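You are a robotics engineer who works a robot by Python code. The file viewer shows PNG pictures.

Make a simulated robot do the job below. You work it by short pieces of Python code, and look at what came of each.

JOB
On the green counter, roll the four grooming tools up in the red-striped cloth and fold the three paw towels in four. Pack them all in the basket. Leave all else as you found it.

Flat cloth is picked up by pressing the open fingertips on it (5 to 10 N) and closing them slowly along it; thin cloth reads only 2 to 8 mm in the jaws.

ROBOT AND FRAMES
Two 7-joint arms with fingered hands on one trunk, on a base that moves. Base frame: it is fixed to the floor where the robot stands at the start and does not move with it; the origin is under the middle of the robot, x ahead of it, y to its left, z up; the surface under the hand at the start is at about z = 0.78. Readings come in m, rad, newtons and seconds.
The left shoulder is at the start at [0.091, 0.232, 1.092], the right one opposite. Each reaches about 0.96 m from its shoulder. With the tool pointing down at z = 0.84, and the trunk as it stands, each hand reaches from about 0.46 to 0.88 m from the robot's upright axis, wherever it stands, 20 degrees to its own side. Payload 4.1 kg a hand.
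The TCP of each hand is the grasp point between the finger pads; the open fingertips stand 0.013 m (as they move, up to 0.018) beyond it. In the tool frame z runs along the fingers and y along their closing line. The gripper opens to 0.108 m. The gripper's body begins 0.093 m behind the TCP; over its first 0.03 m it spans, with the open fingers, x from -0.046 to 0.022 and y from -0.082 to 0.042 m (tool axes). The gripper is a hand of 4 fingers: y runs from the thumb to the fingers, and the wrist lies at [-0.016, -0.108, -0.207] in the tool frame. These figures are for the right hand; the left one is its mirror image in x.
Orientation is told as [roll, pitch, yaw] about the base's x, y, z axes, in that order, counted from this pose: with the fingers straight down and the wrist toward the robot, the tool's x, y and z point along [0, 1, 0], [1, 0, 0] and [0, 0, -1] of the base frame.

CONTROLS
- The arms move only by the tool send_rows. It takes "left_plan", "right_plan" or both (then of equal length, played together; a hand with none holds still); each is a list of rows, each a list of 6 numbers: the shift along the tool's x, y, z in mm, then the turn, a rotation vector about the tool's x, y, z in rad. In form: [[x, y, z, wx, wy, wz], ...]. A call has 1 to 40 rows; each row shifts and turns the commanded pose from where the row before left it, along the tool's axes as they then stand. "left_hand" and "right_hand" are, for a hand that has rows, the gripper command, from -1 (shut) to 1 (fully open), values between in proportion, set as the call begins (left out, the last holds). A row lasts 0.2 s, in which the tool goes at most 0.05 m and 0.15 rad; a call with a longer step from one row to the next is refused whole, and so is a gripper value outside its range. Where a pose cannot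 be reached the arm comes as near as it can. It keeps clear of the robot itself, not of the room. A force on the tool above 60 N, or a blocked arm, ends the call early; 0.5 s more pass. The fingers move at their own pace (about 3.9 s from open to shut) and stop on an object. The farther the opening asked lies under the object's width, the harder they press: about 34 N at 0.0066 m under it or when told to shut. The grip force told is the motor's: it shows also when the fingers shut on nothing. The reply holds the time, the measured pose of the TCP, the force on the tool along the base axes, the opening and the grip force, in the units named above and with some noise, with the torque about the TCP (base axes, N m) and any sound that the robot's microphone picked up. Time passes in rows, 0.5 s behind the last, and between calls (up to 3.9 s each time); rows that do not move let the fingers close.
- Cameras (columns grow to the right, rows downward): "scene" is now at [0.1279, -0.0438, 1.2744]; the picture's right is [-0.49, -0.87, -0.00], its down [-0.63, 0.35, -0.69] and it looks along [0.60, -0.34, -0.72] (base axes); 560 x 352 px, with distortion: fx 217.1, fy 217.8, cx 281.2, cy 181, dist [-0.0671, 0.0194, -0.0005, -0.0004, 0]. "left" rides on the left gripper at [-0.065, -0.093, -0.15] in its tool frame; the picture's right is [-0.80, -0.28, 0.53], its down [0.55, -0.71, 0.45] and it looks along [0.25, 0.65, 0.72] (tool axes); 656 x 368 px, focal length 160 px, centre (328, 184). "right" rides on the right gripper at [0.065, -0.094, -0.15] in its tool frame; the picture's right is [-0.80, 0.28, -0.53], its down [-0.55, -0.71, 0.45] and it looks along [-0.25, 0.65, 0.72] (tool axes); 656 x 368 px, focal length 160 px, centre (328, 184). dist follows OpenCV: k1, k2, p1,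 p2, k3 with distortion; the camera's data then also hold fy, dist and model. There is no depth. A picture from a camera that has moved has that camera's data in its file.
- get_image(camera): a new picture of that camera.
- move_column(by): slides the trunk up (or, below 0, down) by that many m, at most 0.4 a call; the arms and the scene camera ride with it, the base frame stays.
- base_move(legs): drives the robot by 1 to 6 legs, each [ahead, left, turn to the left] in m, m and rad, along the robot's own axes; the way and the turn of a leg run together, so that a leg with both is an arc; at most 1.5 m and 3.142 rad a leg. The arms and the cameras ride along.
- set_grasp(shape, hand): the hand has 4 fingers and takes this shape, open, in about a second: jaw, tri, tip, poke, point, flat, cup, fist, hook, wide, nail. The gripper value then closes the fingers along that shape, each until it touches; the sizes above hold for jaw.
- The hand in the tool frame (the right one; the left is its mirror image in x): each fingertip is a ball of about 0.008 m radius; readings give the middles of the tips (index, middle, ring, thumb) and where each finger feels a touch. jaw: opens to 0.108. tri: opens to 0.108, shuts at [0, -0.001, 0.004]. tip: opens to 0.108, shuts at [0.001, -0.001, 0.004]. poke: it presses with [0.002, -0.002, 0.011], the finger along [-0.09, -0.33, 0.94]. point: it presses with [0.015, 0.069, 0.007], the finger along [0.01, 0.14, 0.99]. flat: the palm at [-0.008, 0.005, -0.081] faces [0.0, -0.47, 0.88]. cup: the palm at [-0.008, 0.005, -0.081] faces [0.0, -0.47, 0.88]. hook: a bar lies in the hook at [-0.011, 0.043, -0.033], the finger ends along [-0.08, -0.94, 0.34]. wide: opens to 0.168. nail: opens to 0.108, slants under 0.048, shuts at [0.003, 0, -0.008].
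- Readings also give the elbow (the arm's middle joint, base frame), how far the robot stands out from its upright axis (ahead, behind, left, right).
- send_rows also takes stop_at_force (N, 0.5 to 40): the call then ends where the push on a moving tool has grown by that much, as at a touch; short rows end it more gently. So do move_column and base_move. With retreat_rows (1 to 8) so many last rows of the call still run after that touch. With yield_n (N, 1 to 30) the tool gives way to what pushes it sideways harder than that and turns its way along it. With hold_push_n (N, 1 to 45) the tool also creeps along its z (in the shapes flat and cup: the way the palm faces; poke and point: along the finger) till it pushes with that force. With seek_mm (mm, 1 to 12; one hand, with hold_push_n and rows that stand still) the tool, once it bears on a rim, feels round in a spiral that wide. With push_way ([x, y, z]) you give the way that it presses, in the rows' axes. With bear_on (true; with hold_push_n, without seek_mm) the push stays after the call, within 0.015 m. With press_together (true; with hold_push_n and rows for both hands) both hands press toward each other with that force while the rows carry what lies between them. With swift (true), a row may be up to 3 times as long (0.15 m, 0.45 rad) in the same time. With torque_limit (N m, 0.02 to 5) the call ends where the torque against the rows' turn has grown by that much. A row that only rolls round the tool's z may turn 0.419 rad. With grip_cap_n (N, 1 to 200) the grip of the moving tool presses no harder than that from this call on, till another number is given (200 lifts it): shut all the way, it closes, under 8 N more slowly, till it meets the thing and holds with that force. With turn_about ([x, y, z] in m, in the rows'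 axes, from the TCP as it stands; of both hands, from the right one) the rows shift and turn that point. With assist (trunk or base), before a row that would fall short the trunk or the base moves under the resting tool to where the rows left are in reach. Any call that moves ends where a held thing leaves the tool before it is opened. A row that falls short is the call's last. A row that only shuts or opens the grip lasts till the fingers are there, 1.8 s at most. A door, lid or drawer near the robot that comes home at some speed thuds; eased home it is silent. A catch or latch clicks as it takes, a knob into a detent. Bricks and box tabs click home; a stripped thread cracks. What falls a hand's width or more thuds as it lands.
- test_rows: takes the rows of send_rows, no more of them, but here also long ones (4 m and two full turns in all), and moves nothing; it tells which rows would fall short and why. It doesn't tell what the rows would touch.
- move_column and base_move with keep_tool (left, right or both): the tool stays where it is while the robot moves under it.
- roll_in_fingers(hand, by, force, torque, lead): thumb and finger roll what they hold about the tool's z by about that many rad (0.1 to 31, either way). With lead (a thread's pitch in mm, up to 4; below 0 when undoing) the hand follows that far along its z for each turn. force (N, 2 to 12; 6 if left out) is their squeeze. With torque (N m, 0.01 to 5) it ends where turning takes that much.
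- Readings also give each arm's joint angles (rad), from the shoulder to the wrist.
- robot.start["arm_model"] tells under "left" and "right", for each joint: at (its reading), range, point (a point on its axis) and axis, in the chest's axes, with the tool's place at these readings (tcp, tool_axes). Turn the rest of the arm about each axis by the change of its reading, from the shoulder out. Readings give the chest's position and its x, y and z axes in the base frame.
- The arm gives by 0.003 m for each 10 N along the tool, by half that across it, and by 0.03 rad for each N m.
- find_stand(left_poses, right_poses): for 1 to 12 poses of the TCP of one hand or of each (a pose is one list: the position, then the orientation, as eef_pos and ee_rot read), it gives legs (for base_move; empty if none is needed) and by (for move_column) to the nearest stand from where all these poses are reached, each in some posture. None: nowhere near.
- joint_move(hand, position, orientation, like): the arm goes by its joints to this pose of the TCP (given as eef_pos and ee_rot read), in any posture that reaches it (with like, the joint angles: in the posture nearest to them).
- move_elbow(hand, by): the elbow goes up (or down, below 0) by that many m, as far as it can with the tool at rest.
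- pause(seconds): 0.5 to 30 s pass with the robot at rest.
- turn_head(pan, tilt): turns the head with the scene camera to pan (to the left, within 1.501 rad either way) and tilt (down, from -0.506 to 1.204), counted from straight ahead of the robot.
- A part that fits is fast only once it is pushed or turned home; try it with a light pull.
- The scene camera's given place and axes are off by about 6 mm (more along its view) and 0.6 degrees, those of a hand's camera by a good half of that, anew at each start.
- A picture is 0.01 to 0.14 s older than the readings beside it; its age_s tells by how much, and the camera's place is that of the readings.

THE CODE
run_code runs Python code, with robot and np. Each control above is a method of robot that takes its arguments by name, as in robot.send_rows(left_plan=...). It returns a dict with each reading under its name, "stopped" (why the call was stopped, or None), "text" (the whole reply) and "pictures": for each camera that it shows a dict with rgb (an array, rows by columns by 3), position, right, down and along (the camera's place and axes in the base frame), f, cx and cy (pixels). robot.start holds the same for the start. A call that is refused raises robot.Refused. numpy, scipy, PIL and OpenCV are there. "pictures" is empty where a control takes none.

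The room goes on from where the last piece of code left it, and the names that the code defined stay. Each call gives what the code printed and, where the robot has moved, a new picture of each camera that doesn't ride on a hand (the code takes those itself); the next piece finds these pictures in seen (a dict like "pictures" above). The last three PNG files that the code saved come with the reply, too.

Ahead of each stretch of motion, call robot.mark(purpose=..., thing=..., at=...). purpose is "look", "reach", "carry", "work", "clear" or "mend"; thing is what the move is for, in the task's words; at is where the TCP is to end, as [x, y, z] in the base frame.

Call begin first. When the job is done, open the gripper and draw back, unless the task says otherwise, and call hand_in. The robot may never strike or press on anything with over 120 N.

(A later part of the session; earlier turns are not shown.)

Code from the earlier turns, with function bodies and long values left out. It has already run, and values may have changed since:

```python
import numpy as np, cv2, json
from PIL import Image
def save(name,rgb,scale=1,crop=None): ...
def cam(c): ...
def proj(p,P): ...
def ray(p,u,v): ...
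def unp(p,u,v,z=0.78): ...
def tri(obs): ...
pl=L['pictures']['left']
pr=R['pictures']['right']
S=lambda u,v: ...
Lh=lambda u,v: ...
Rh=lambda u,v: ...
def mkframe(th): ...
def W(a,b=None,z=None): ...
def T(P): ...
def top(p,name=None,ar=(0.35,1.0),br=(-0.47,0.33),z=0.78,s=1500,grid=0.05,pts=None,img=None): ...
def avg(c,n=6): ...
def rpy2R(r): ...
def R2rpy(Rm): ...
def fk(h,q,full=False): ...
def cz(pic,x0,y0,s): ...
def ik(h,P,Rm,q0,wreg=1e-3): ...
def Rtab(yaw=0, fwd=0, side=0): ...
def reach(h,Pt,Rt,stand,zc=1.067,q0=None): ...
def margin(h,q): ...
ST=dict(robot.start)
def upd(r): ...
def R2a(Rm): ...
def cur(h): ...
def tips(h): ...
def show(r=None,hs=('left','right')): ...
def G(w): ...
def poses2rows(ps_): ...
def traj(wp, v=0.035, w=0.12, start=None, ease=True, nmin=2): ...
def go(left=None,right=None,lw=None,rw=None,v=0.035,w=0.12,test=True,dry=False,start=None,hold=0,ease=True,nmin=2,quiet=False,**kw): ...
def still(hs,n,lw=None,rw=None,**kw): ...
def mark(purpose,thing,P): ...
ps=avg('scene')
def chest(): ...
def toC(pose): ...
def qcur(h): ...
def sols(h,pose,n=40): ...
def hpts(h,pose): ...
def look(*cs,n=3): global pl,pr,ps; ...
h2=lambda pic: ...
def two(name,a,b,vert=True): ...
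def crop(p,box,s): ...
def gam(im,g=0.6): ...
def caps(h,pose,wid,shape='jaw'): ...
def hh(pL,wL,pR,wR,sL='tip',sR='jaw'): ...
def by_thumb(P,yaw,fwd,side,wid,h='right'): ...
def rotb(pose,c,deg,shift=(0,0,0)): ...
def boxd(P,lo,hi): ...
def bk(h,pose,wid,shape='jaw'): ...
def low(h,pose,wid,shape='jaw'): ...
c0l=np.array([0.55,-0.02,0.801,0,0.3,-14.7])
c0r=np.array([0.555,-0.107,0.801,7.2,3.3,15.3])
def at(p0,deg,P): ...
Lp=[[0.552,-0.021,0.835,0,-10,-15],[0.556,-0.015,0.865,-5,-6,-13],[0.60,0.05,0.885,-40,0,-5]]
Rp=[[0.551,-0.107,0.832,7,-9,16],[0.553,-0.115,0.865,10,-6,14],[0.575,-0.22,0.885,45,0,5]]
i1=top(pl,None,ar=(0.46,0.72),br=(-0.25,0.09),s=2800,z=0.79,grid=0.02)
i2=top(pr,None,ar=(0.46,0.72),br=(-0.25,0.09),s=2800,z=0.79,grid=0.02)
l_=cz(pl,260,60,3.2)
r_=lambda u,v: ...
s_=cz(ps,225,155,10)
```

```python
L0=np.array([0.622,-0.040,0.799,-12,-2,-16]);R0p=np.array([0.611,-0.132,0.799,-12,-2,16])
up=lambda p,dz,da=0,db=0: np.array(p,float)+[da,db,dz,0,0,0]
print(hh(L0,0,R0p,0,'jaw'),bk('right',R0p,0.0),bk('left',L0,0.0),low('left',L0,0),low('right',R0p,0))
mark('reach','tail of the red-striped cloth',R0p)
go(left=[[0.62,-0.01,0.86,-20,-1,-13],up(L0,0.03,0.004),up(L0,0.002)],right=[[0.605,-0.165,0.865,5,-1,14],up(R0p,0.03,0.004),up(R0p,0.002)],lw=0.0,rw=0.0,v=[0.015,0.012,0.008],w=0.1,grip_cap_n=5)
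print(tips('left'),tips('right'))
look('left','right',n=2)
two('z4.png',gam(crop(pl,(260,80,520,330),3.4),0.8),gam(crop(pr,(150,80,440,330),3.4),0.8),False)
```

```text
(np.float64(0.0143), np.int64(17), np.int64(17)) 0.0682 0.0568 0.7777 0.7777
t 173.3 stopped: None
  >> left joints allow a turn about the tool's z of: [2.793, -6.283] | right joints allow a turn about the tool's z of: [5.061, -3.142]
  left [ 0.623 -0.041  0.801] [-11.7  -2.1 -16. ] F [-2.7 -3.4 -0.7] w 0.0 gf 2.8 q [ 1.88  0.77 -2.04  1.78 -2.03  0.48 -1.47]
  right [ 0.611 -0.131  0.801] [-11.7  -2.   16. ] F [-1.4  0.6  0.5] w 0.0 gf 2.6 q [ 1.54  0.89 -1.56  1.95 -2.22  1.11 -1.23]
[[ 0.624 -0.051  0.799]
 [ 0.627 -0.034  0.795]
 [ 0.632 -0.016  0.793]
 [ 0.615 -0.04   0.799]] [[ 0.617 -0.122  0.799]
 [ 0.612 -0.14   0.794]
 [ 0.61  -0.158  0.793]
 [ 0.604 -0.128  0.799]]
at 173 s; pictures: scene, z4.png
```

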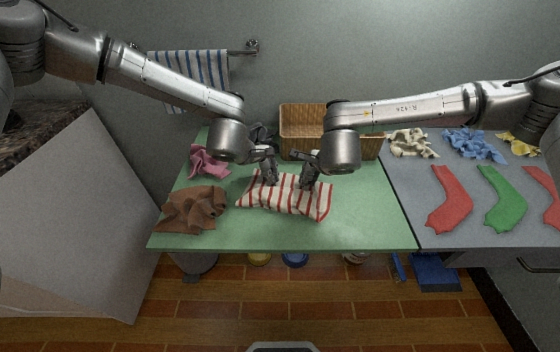

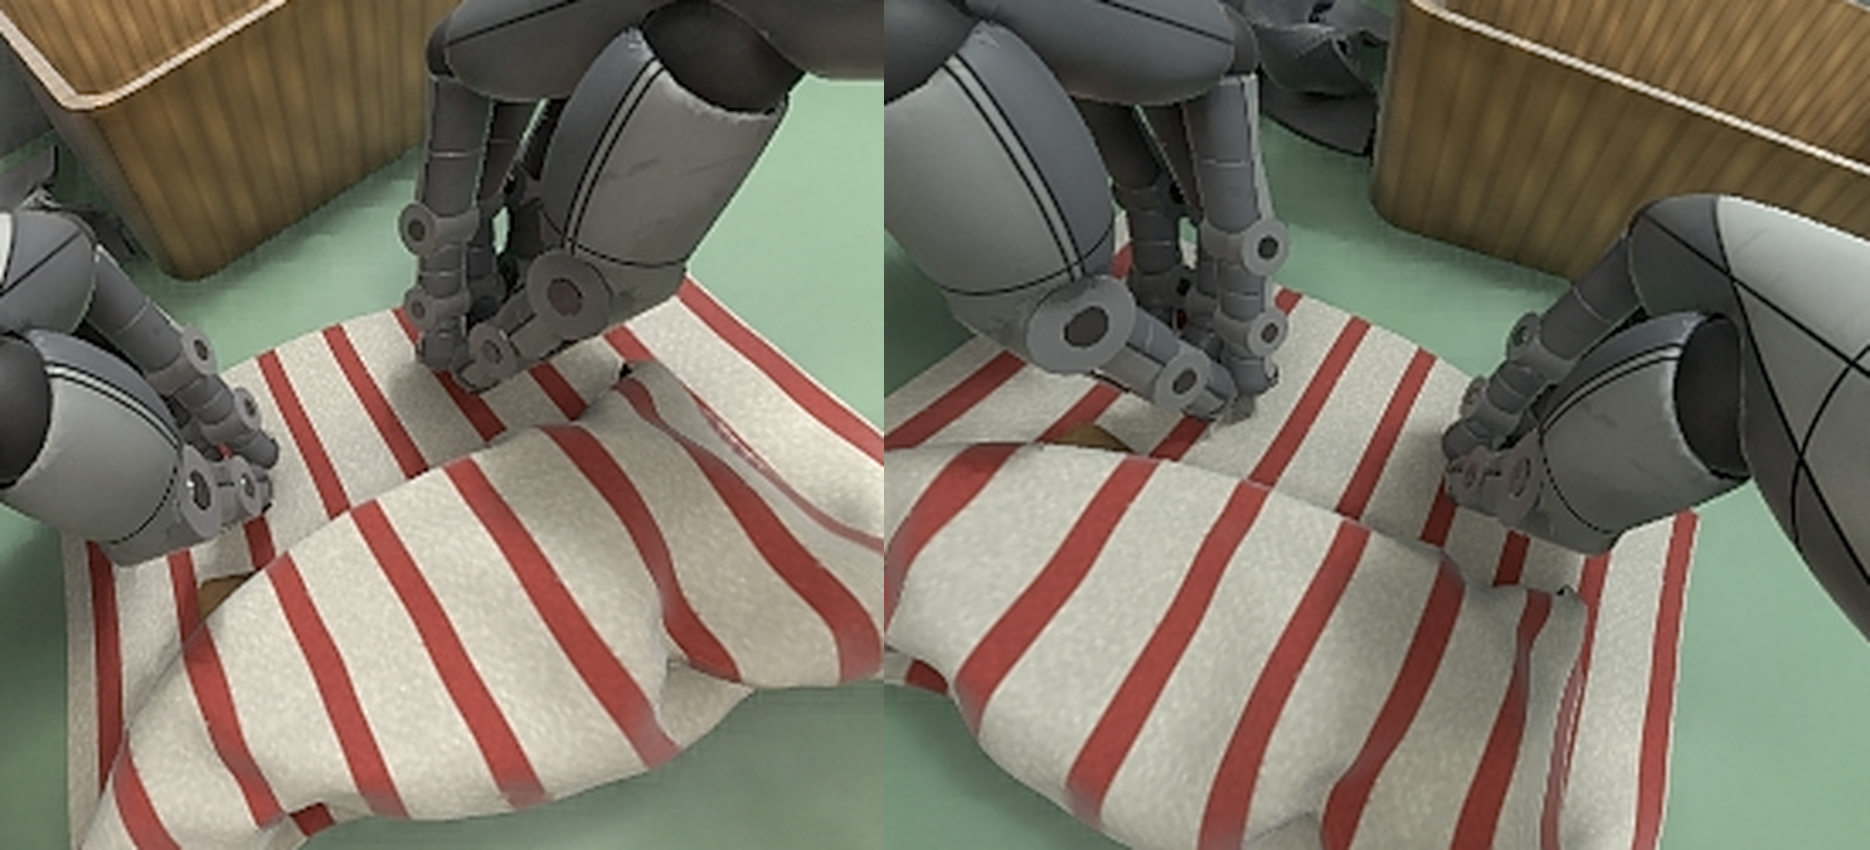

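```python
mark('work','gather the grooming tools in the red-striped cloth',(0.59,-0.127,0.797))
L1=np.array([0.6225,-0.041,0.7968,-12,0,-15.5]);R1=np.array([0.611,-0.131,0.7968,-12,0,15.5])
go(left=[L1],right=[R1],v=0.004,nmin=2,ease=False)
u=np.array([np.cos(np.radians(-12)),np.sin(np.radians(-12)),0,0,0,0])
go(left=[L1-0.026*u],right=[R1-0.029*u],lw=0.040,rw=0.046,nmin=9,ease=False,start=dict(left=L1,right=R1))
print(tips('left'),tips('right'))
look('left','right',n=2)
two('z5.png',gam(crop(pl,(260,80,560,350),3.2),0.8),gam(crop(pr,(120,80,420,350),3.2),0.8),False)
```

```text
t 174.1 stopped: None
  >> left_touch: [-, -, [0.0308, 0.0032, 0.0091], -] | left joints allow a turn about the tool's z of: [2.793, -6.283] | right joints allow a turn about the tool's z of: [5.061, -3.142]
  left [ 0.622 -0.041  0.797] [-12.2   0.1 -15.5] F [-1.2 -2.   1.1] w 0.0 gf 2.9 q [ 1.85  0.78 -2.    1.81 -2.14  0.52 -1.4 ]
  right [ 0.61  -0.131  0.797] [-12.2  -0.3  15.9] F [-1.3  0.7  0.5] w 0.0 gf 2.9 q [ 1.53  0.88 -1.56  1.97 -2.28  1.14 -1.18]
t 176.4 stopped: None
  >> left_touch: [-, -, [0.0313, 0.0279, 0.0097], -] | right_touch: [-, -, [-0.0315, 0.0301, 0.0086], -] | left joints allow a turn about the tool's z of: [2.793, -6.283] | right joints allow a turn about the tool's z of: [4.887, -3.142]
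  left [ 0.597 -0.035  0.797] [-12.2   0.2 -15.4] F [-0.  -1.7  0.2] w 0.0403 gf 0.0 q [ 1.84  0.82 -1.96  1.92 -2.22  0.6  -1.32]
  right [ 0.583 -0.124  0.797] [-12.1  -0.1  15.7] F [ 0.2 -0.2  2.2] w 0.0454 gf 0.0 q [ 1.53  0.87 -1.55  2.05 -2.3   1.21 -1.12]
[[ 0.622 -0.051  0.796]
 [ 0.625 -0.034  0.792]
 [ 0.63  -0.015  0.791]
 [ 0.569 -0.028  0.794]] [[ 0.613 -0.121  0.794]
 [ 0.611 -0.14   0.789]
 [ 0.608 -0.158  0.79 ]
 [ 0.551 -0.12   0.794]]
at 176 s; pictures: scene, z5.png
```

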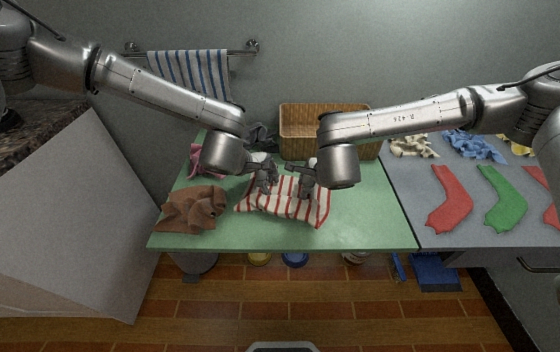

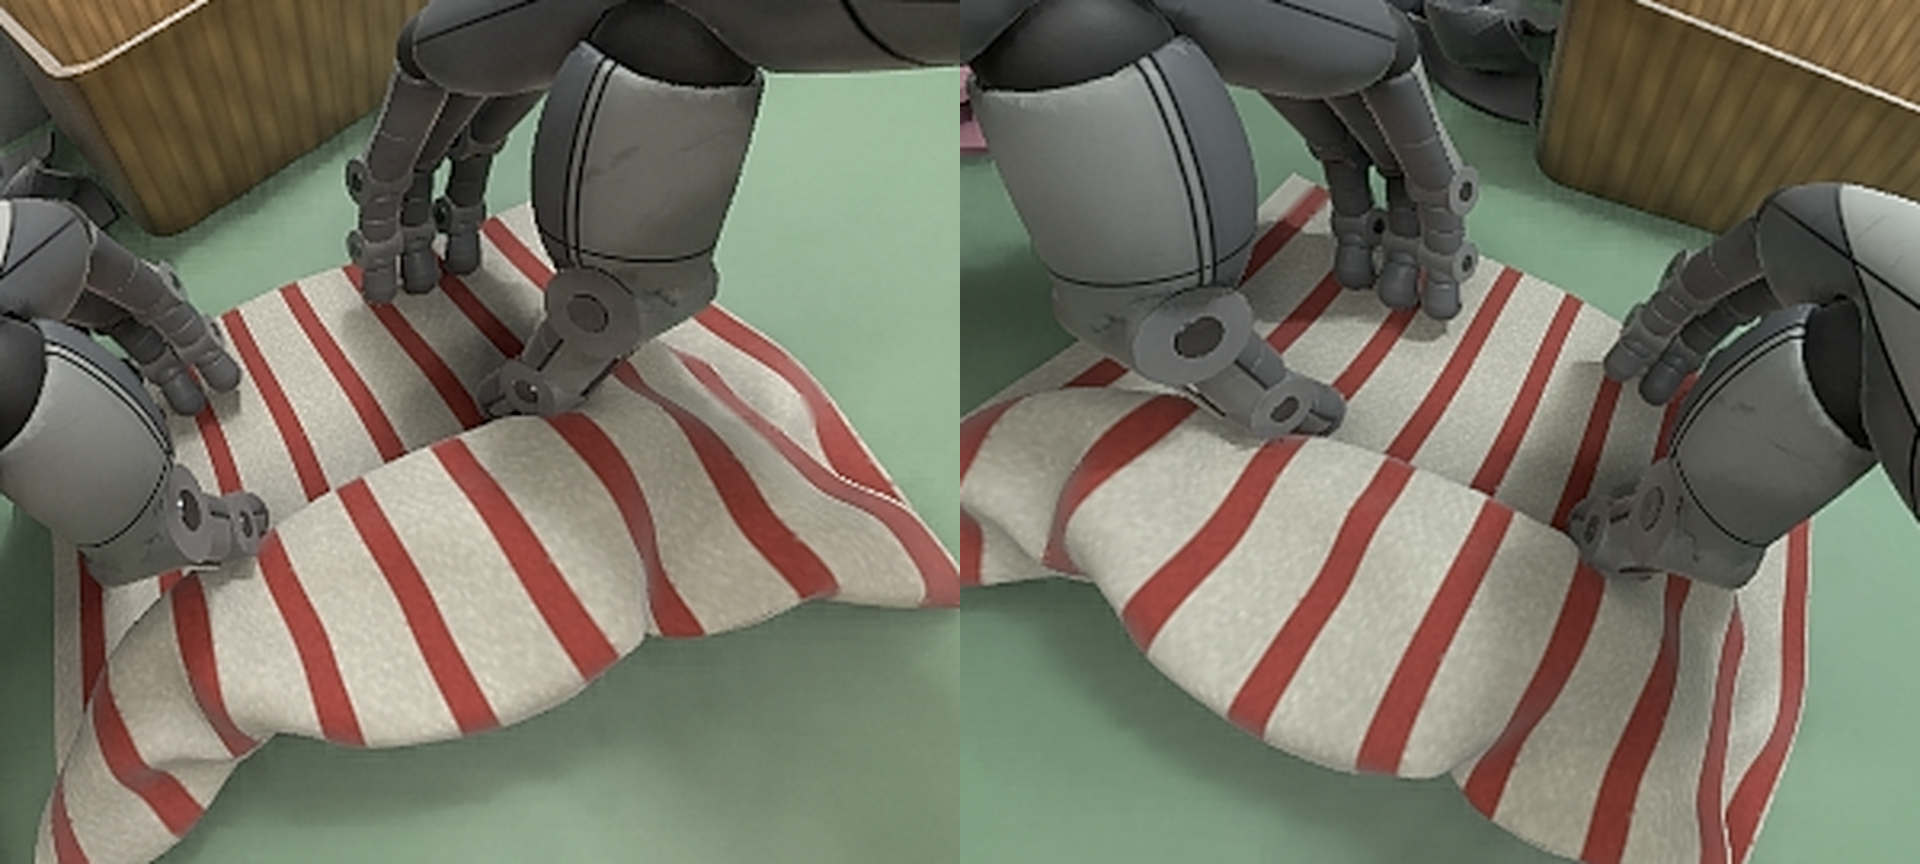

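```python
look('left','right','scene',n=2)
print(cur('left'),cur('right'))
print(tips('left'));print(tips('right'))
save('c2_l.png',pl['rgb'],2)
save('c2_r.png',pr['rgb'],2)
save('c2_s.png',ps['rgb'],2)
import inspect
print(L1,R1,u)
```

```text
[  0.597  -0.035   0.797 -12.204   0.229 -15.413] [  0.583  -0.124   0.797 -12.147  -0.115  15.699]
[[ 0.622 -0.051  0.796]
 [ 0.625 -0.034  0.792]
 [ 0.63  -0.015  0.791]
 [ 0.569 -0.028  0.794]]
[[ 0.613 -0.121  0.794]
 [ 0.611 -0.14   0.789]
 [ 0.608 -0.158  0.79 ]
 [ 0.551 -0.12   0.794]]
<lambda> (p, dz, da=0, db=0)
<lambda> (pic)
[  0.623  -0.041   0.797 -12.      0.    -15.5  ] [  0.611  -0.131   0.797 -12.      0.     15.5  ] [ 0.978 -0.208  0.     0.     0.     0.   ]
at 176 s; pictures: c2_l.png, c2_r.png, c2_s.png
```

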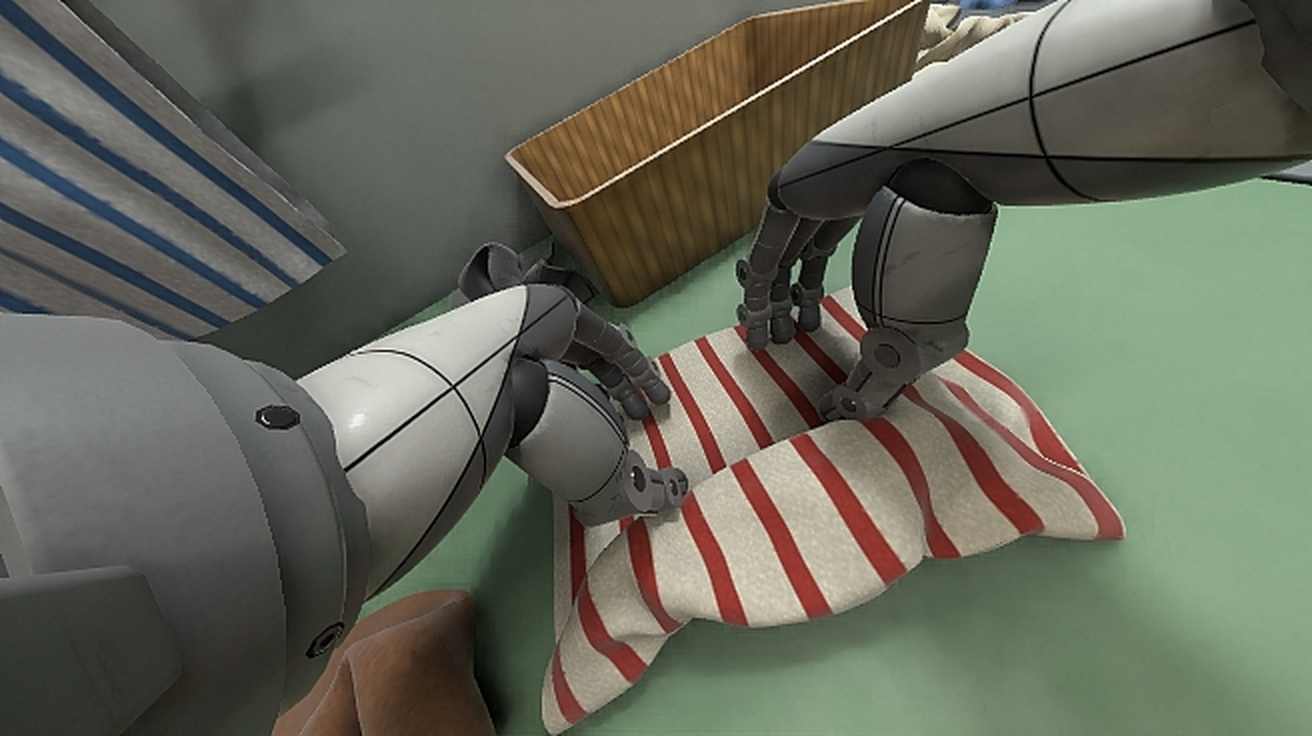

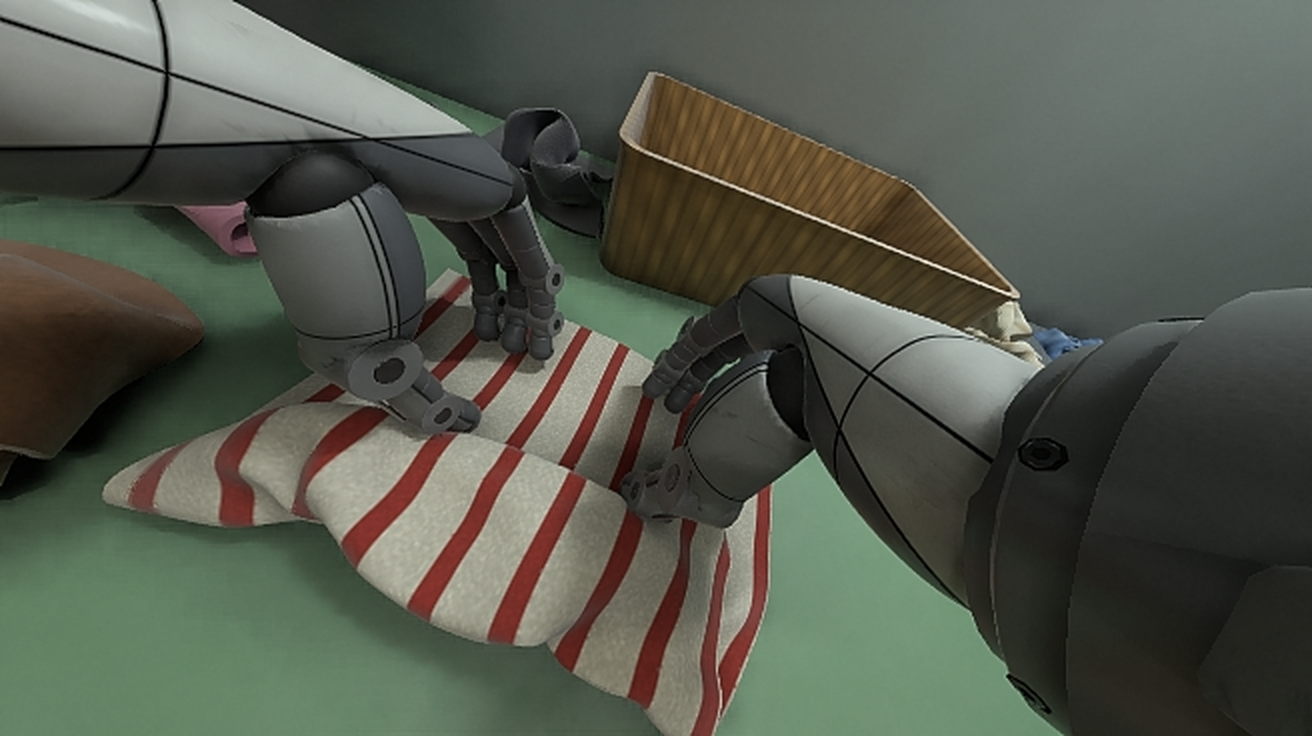

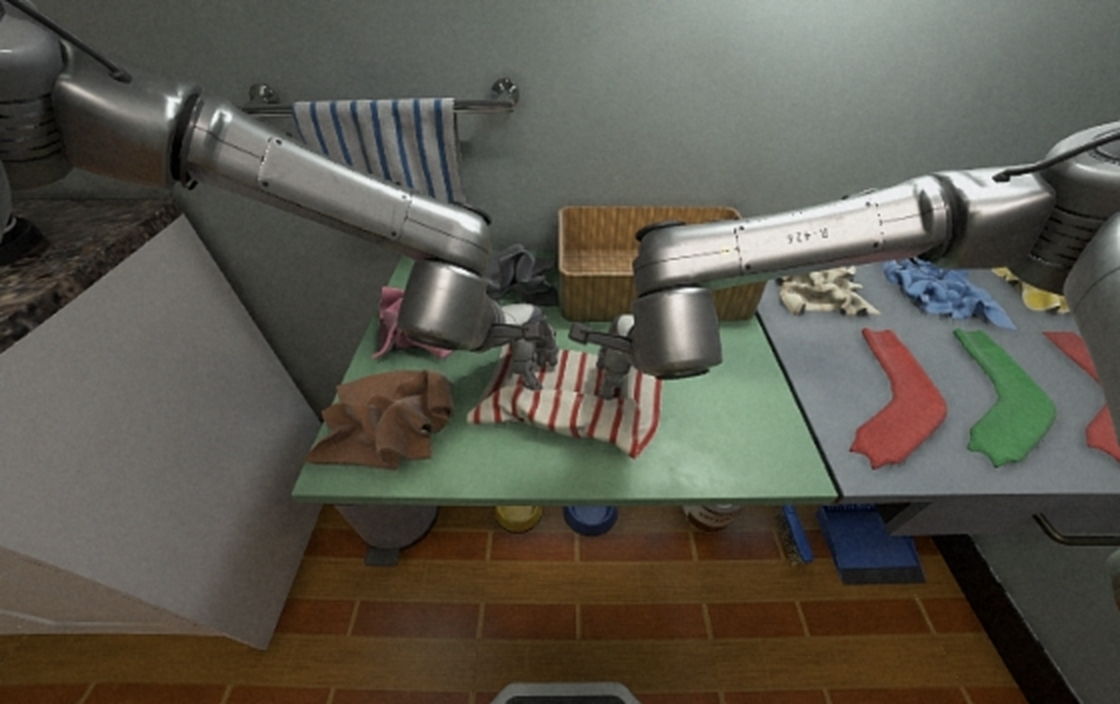

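```python
a=top(pl,None,(0.42,0.72),(-0.30,0.10),0.79,2200,0.02)
print(type(a))
top(pl,'c2_tl.png',(0.42,0.72),(-0.30,0.10),0.785,2200,0.02)
top(pr,'c2_tr.png',(0.42,0.72),(-0.30,0.10),0.785,2200,0.02)
top(ps,'c2_ts.png',(0.42,0.72),(-0.30,0.10),0.785,2200,0.02)
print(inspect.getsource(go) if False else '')
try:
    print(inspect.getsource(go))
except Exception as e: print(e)
```

```text
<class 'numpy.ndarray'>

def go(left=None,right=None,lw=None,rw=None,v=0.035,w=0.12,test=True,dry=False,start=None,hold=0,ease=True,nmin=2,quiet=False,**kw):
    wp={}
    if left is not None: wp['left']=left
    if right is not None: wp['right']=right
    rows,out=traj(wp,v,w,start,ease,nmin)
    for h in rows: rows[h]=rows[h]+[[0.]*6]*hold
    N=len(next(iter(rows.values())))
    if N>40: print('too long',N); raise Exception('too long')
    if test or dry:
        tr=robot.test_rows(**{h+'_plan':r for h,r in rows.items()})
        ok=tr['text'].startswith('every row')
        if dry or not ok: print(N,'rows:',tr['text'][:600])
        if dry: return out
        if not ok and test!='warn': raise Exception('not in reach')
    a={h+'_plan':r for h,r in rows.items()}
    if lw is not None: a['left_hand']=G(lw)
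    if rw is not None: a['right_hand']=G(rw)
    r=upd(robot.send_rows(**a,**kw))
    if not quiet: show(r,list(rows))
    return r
at 176 s; pictures: c2_tl.png, c2_tr.png, c2_ts.png
```

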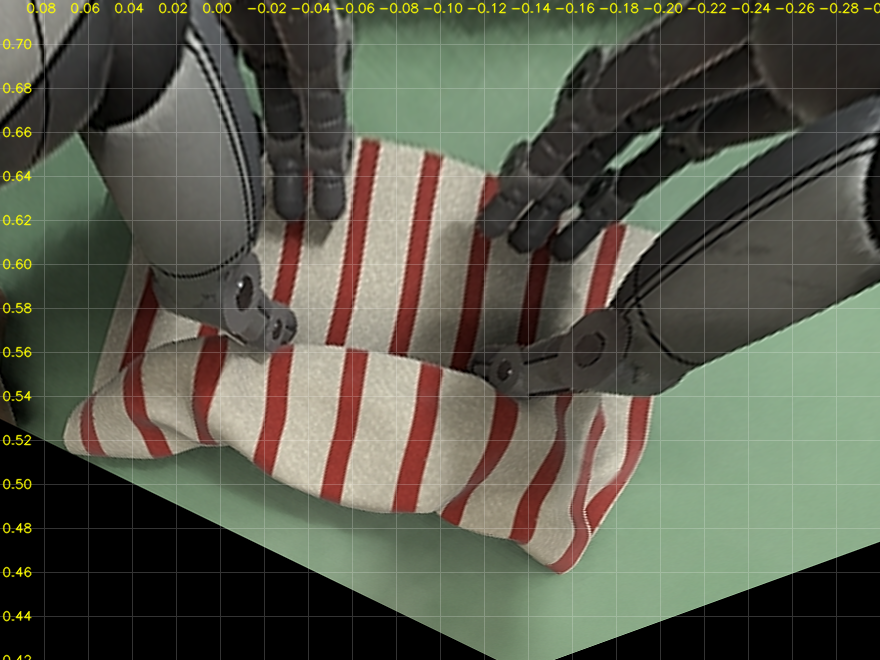

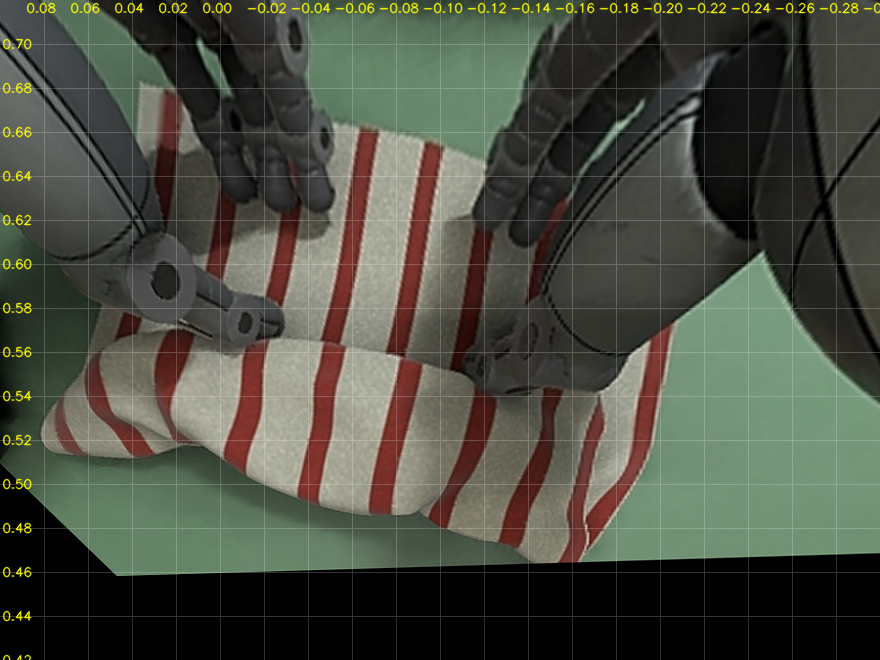

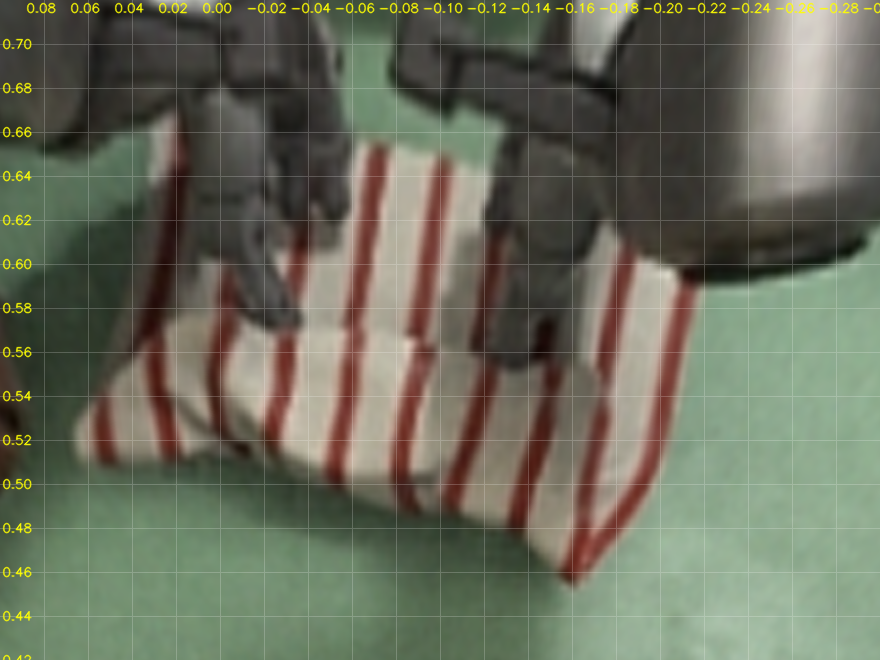

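```python
Lt=L1-0.0405*u; Rt=R1-0.048*u
mark('work','grooming tools in the red-striped cloth',Rt)
cl,cr=cur('left'),cur('right')
# left takes 5 rows, right 7, as the jaws open at 28 mm/s
def lin(h,p0,p1,n,N):
    R=Rtab(*p0[3:]); d=R.T@(np.array(p1[:3])-np.array(p0[:3]))*1000/n
    return [[*d,0,0,0]]*n+[[0.]*6]*(N-n)
print(Lt,Rt,cl,cr)
```

```text
[  0.583  -0.033   0.797 -12.      0.    -15.5  ] [  0.564  -0.121   0.797 -12.      0.     15.5  ] [  0.597  -0.035   0.797 -12.204   0.229 -15.413] [  0.583  -0.124   0.797 -12.147  -0.115  15.699]
at 176 s; pictures: none, as the robot has not moved
```

```python
def lin(p0,p1,n,N):
    R=Rtab(*p0[3:]); d=R.T@(np.array(p1[:3])-np.array(p0[:3]))*1000/n
    return [[*map(float,d),0,0,0]]*n+[[0.]*6]*(N-n)
Lt[2]=cl[2];Rt[2]=cr[2]
r=upd(robot.send_rows(left_plan=lin(cl,Lt,5,7),right_plan=lin(cr,Rt,7,7),left_hand=G(0.067),right_hand=G(0.082)))
show(r,['left','right'])
look('left','right','scene',n=2)
print(tips('left'));print(tips('right'))
two('c3_h.png',pl['rgb'],pr['rgb'])
top(pl,'c3_tl.png',(0.42,0.72),(-0.30,0.10),0.785,2200,0.02)
top(pr,'c3_tr.png',(0.42,0.72),(-0.30,0.10),0.785,2200,0.02)
```

```text
t 178.3 stopped: None
  >> left_touch: [-, -, [0.0329, 0.0423, 0.0076], -] | right_touch: [-, -, [-0.0307, 0.0408, 0.0092], -] | left joints allow a turn about the tool's z of: [2.793, -6.283] | right joints allow a turn about the tool's z of: [4.887, -3.142]
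  left [ 0.583 -0.033  0.797] [-12.3   0.1 -15.5] F [-1.4 -2.1  0.7] w 0.067 gf 0.1 q [ 1.83  0.84 -1.94  1.97 -2.26  0.63 -1.29]
  right [ 0.564 -0.121  0.797] [-12.1  -0.1  15.7] F [-1.   0.2  0.6] w 0.0731 gf 1.7 q [ 1.53  0.86 -1.55  2.11 -2.32  1.26 -1.07]
[[ 0.621 -0.051  0.795]
 [ 0.625 -0.034  0.791]
 [ 0.629 -0.015  0.789]
 [ 0.542 -0.021  0.792]]
[[ 0.609 -0.121  0.796]
 [ 0.604 -0.139  0.791]
 [ 0.598 -0.156  0.791]
 [ 0.522 -0.115  0.794]]
Traceback (most recent call last):
  File "code76", line 9, in <module>
    two('c3_h.png',pl['rgb'],pr['rgb'])
    ~~~^^^^^^^^^^^^^^^^^^^^^^^^^^^^^^^^
  File "code27", line 4, in two
    im=Image.new('RGB',(max(a.width,b.width),a.height+b.height) if vert else (a.width+b.width,max(a.height,b.height)));im.paste(a,(0,0));im.paste(b,(0,a.height) if vert else (a.width,0));im.save(name)
                            ^^^^^^^
AttributeError: 'numpy.ndarray' object has no attribute 'width'
at 179 s; pictures: scene
```

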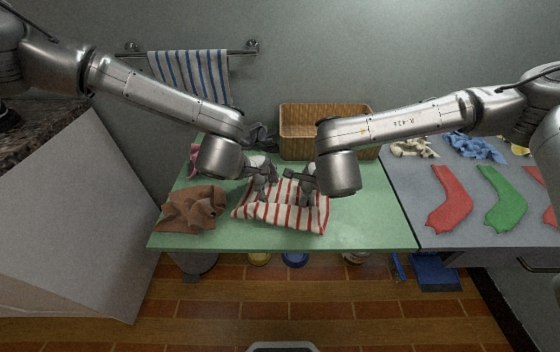

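```python
def both(name,s=1.6,box=None):
    bl=box[0] if box else (0,0,656,368); br=box[1] if box else (0,0,656,368)
    two(name,crop(pl,bl,s),crop(pr,br,s))
look('left','right','scene',n=2)
print(tips('left'));print(tips('right'))
both('c3_h.png',3,((200,100,620,368),(20,100,440,368)))
top(pl,'c3_tl.png',(0.42,0.72),(-0.30,0.10),0.785,2200,0.02)
top(pr,'c3_tr.png',(0.42,0.72),(-0.30,0.10),0.785,2200,0.02)
```

```text
[[ 0.621 -0.051  0.795]
 [ 0.625 -0.034  0.791]
 [ 0.629 -0.015  0.789]
 [ 0.542 -0.021  0.792]]
[[ 0.609 -0.121  0.796]
 [ 0.604 -0.139  0.791]
 [ 0.598 -0.156  0.791]
 [ 0.522 -0.115  0.794]]
at 179 s; pictures: c3_h.png, c3_tl.png, c3_tr.png
```

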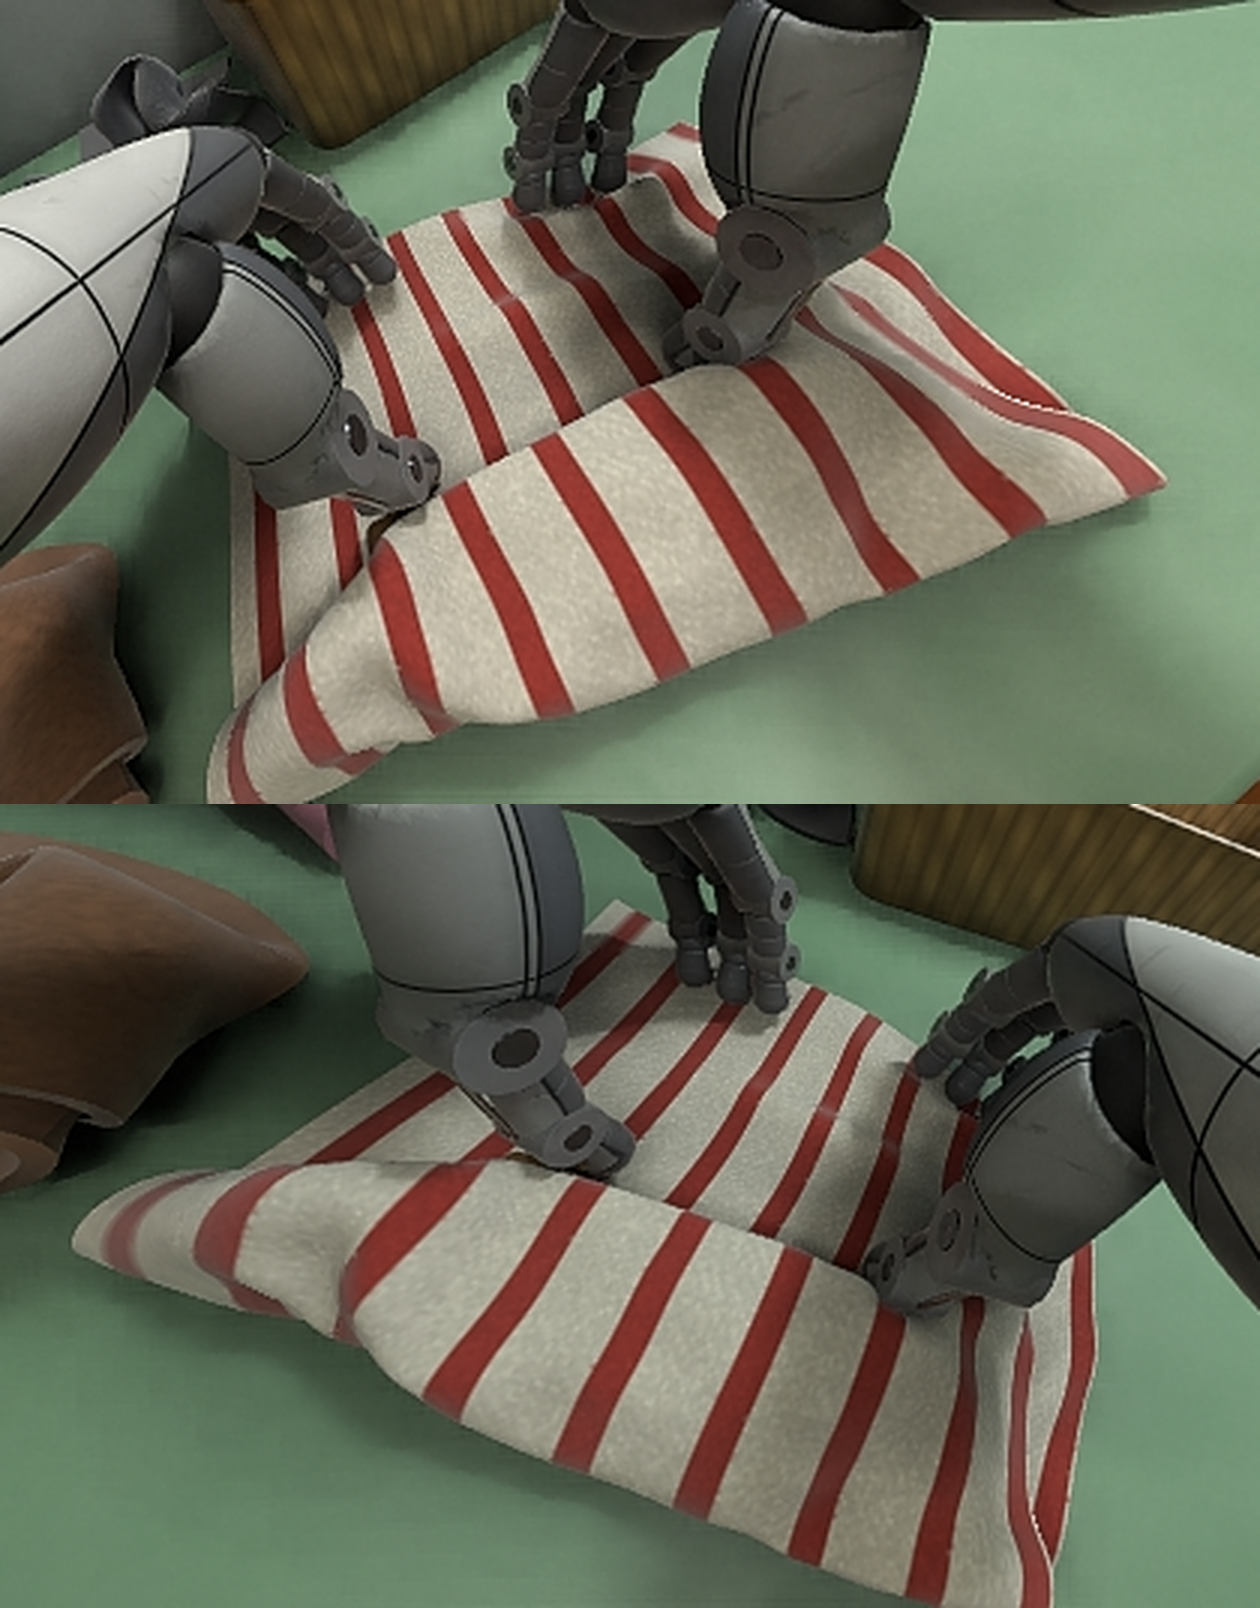

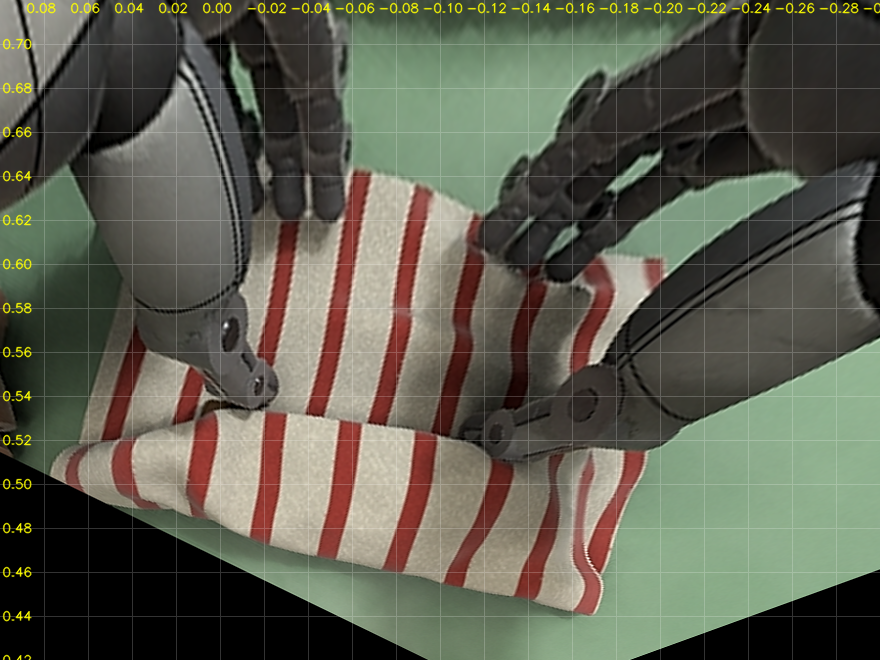

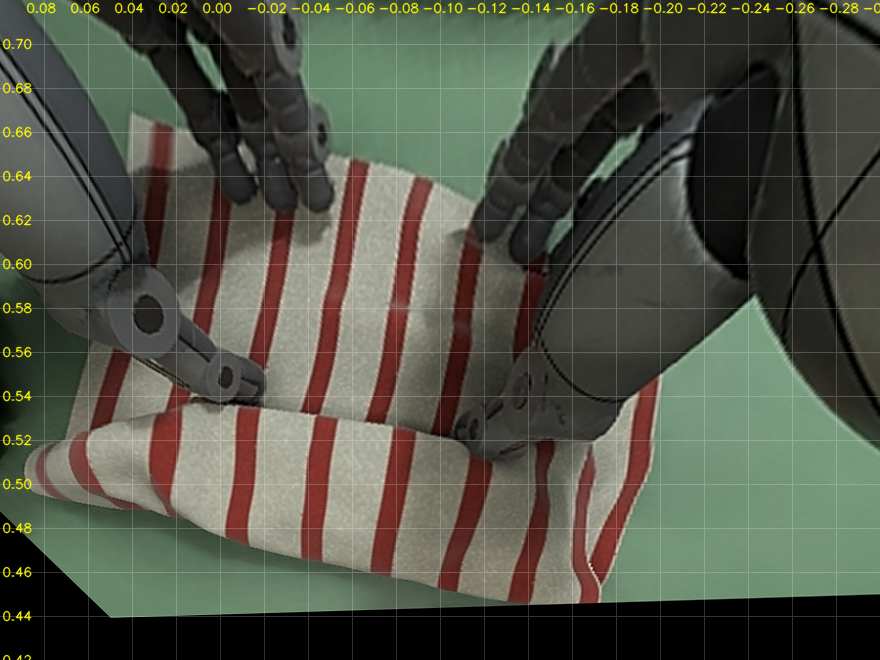

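```python
import os,glob
fs=sorted(glob.glob('*.png'),key=os.path.getmtime)
print(os.getcwd(),len(fs)); print(fs)
print({k:v for k,v in ST.items() if k not in('pictures','text')})
```

```text
/workdir/runs/start0 35
['scene0.png', 's_rail.png', 'l_rail.png', 's_full.png', 't_r.png', 't_l.png', 'l2.png', 't.png', 'l.png', 'r.png', 'z0.png', 't_s.png', 'z.png', 's.png', 't1.png', 's1.png', 'z1.png', 's2.png', 'z2.png', 's3.png', 'z3.png', 's4.png', 't2.png', 't3.png', 'z4.png', 'z5.png', 'c2_l.png', 'c2_r.png', 'c2_s.png', 'c2_tl.png', 'c2_tr.png', 'c2_ts.png', 'c3_h.png', 'c3_tl.png', 'c3_tr.png']
{'stopped': None, 'time': 178.3, 'left_eef_pos': [0.5222, -0.2613, 0.7969], 'left_ee_rot': [-0.271, -0.002, -0.623], 'left_wrist_force': [-2.1, -1.4, 0.7], 'left_moment': [-0.14, -0.53, 0.13], 'left_grip_width': 0.067, 'left_grip_force': 0.1, 'left_shape': 'jaw', 'left_fingertips': [[-0.0084, 0.0411, 0.0045], [0.0085, 0.0409, 0.004], [0.0281, 0.0412, 0.0001], [0.004, -0.0423, 0.0036]], 'left_joint angles': [1.827, 0.836, -1.944, 1.967, -2.26, 0.632, -1.292], 'left_elbow': [0.524, 0.104, 1.216], 'right_eef_pos': [0.4696, -0.3351, 0.7973], 'right_ee_rot': [0.274, 0.002, -0.62], 'right_wrist_force': [-0.8, 0.6, 0.6], 'right_moment': [-0.12, -0.14, 0.09], 'right_grip_width': 0.0731, 'right_grip_force': 1.7, 'right_shape': 'jaw', 'right_fingertips': [[0.0092, 0.0443, 0.0043], [-0.0104, 0.043, 0.0039], [-0.0273, 0.0406, -0.0007], [-0.0034, -0.0426, 0.0028]], 'right_joint angles': [1.532, 0.862, -1.546, 2.107, -2.318, 1.258, -1.068], 'right_elbow': [0.224, -0.613, 1.128], 'trunk travel left (down, up)': [-0.574, 0.366], 'robot x, y, heading': [-0.0127, -0.0722, -0.408], 'stands out': [0.65, 0.29, 0.45, 0.48], 'chest position': [-0.0098, -0.0719, 1.0666], 'chest axes': [[0.9196, -0.3928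, -0.0044], [0.3928, 0.9196, 0.0001], [0.004, -0.0018, 1.0]], 'head pan, tilt': [-0.002, 0.801], 'arm_model': {'left': {'at': [1.76907, 0.66514, -1.19066, 1.58162, -1.90799, 1.54479, -1.85912], 'range': [[-1.15192, 2.96706], [-0.40143, 2.56563], [-2.56563, 2.56563], [0.03491, 2.51327], [-2.86234, 2.86234], [-2.00713, 2.00713], [-3.00197, 3.00197]], 'point': [[0.0666, 0.1677, 0.0002], [0.0878, 0.2336, 0.025], [0.1929, 0.2666, 0.0576], [0.446, 0.3135, 0.1386], [0.5005, 0.221, 0.1637], [0.5051, -0.0127, 0.1601], [0.5385, -0.0127, 0.1164]], 'axis': [[0.0009, -0.9559, -0.2937], [-0.2, -0.288, 0.9365], [-0.9149, -0.2872, -0.2837], [0.3158, -0.0715, -0.9461], [-0.2416, 0.9582, -0.1531], [0.7614, 0.285, 0.5823], [-0.6077, 0.0007, 0.7942]], 'slides': [False, False, False, False, False, False, False], 'tcp': [0.6149, -0.0291, -0.046], 'tool_axes': [[0.0, 1.0, -0.0009], [1.0, 0.0, 0.0073], [0.0073, -0.0009, -1.0]]}, 'right': {'at': [1.34268, 2.16595, -1.55212, 2.14326, -1.53275, 0.66584, -2.81277], 'range': [[-1.15192, 2.96706], [-0.40143, 2.56563], [-2.56563, 2.56563], [0.03491, 2.51327], [-2.86234, 2.86234], [-2.00713, 2.00713], [-3.00197, 3.00197]], 'point': [[0.0666, -0.1636, 0.0008], [0.0877, -0.2322, 0.0171], [0.055, -0.3349, 0.0569], [0.0083, -0.5851, 0.1466], [0.1162, -0.5933, 0.1254], [0.3106, -0.4866, 0.0513], [0.3439, -0.4867, 0.0076]], 'axis': [[-0.001, -0.9548, 0.2973], [-0.2232, -0.2896, -0.9308], [-0.2844, -0.8939, 0.3464], [0.2057, 0.296, 0.9328], [0.9412, 0.2013, -0.2714], [-0.2601, 0.9443, -0.2015], [0.6069, -0.0025, -0.7948]], 'slides': [False, False, False, False, False, False, False], 'tcp': [0.42, -0.4712, -0.155], 'tool_axes': [[-0.0036, 1.0, -0.0058], [1.0, 0.0036, 0.0064], [0.0064, -0.0058, -1.0]]}}, "left joints allow a turn about the tool's z of": [2.793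, -6.283], "right joints allow a turn about the tool's z of": [4.887, -3.142], 'right_touch': [None, None, [-0.0307, 0.0408, 0.0092], None], 'stopped in row 4 (right hand)': "the force on the tool changed by as much as was asked; the commanded pose now lies on the row's line, as far along as the tool got", 'left_mean force': [-3.05, -3.48, -0.21], 'right_mean force': [0.34, 1.45, 1.03], 'left_touch': [None, None, [0.0329, 0.0423, 0.0076], None], 'stopped in row 6 (left hand)': "the force on the tool changed by as much as was asked; the commanded pose now lies on the row's line, as far along as the tool got"}
at 179 s; pictures: none, as the robot has not moved
```

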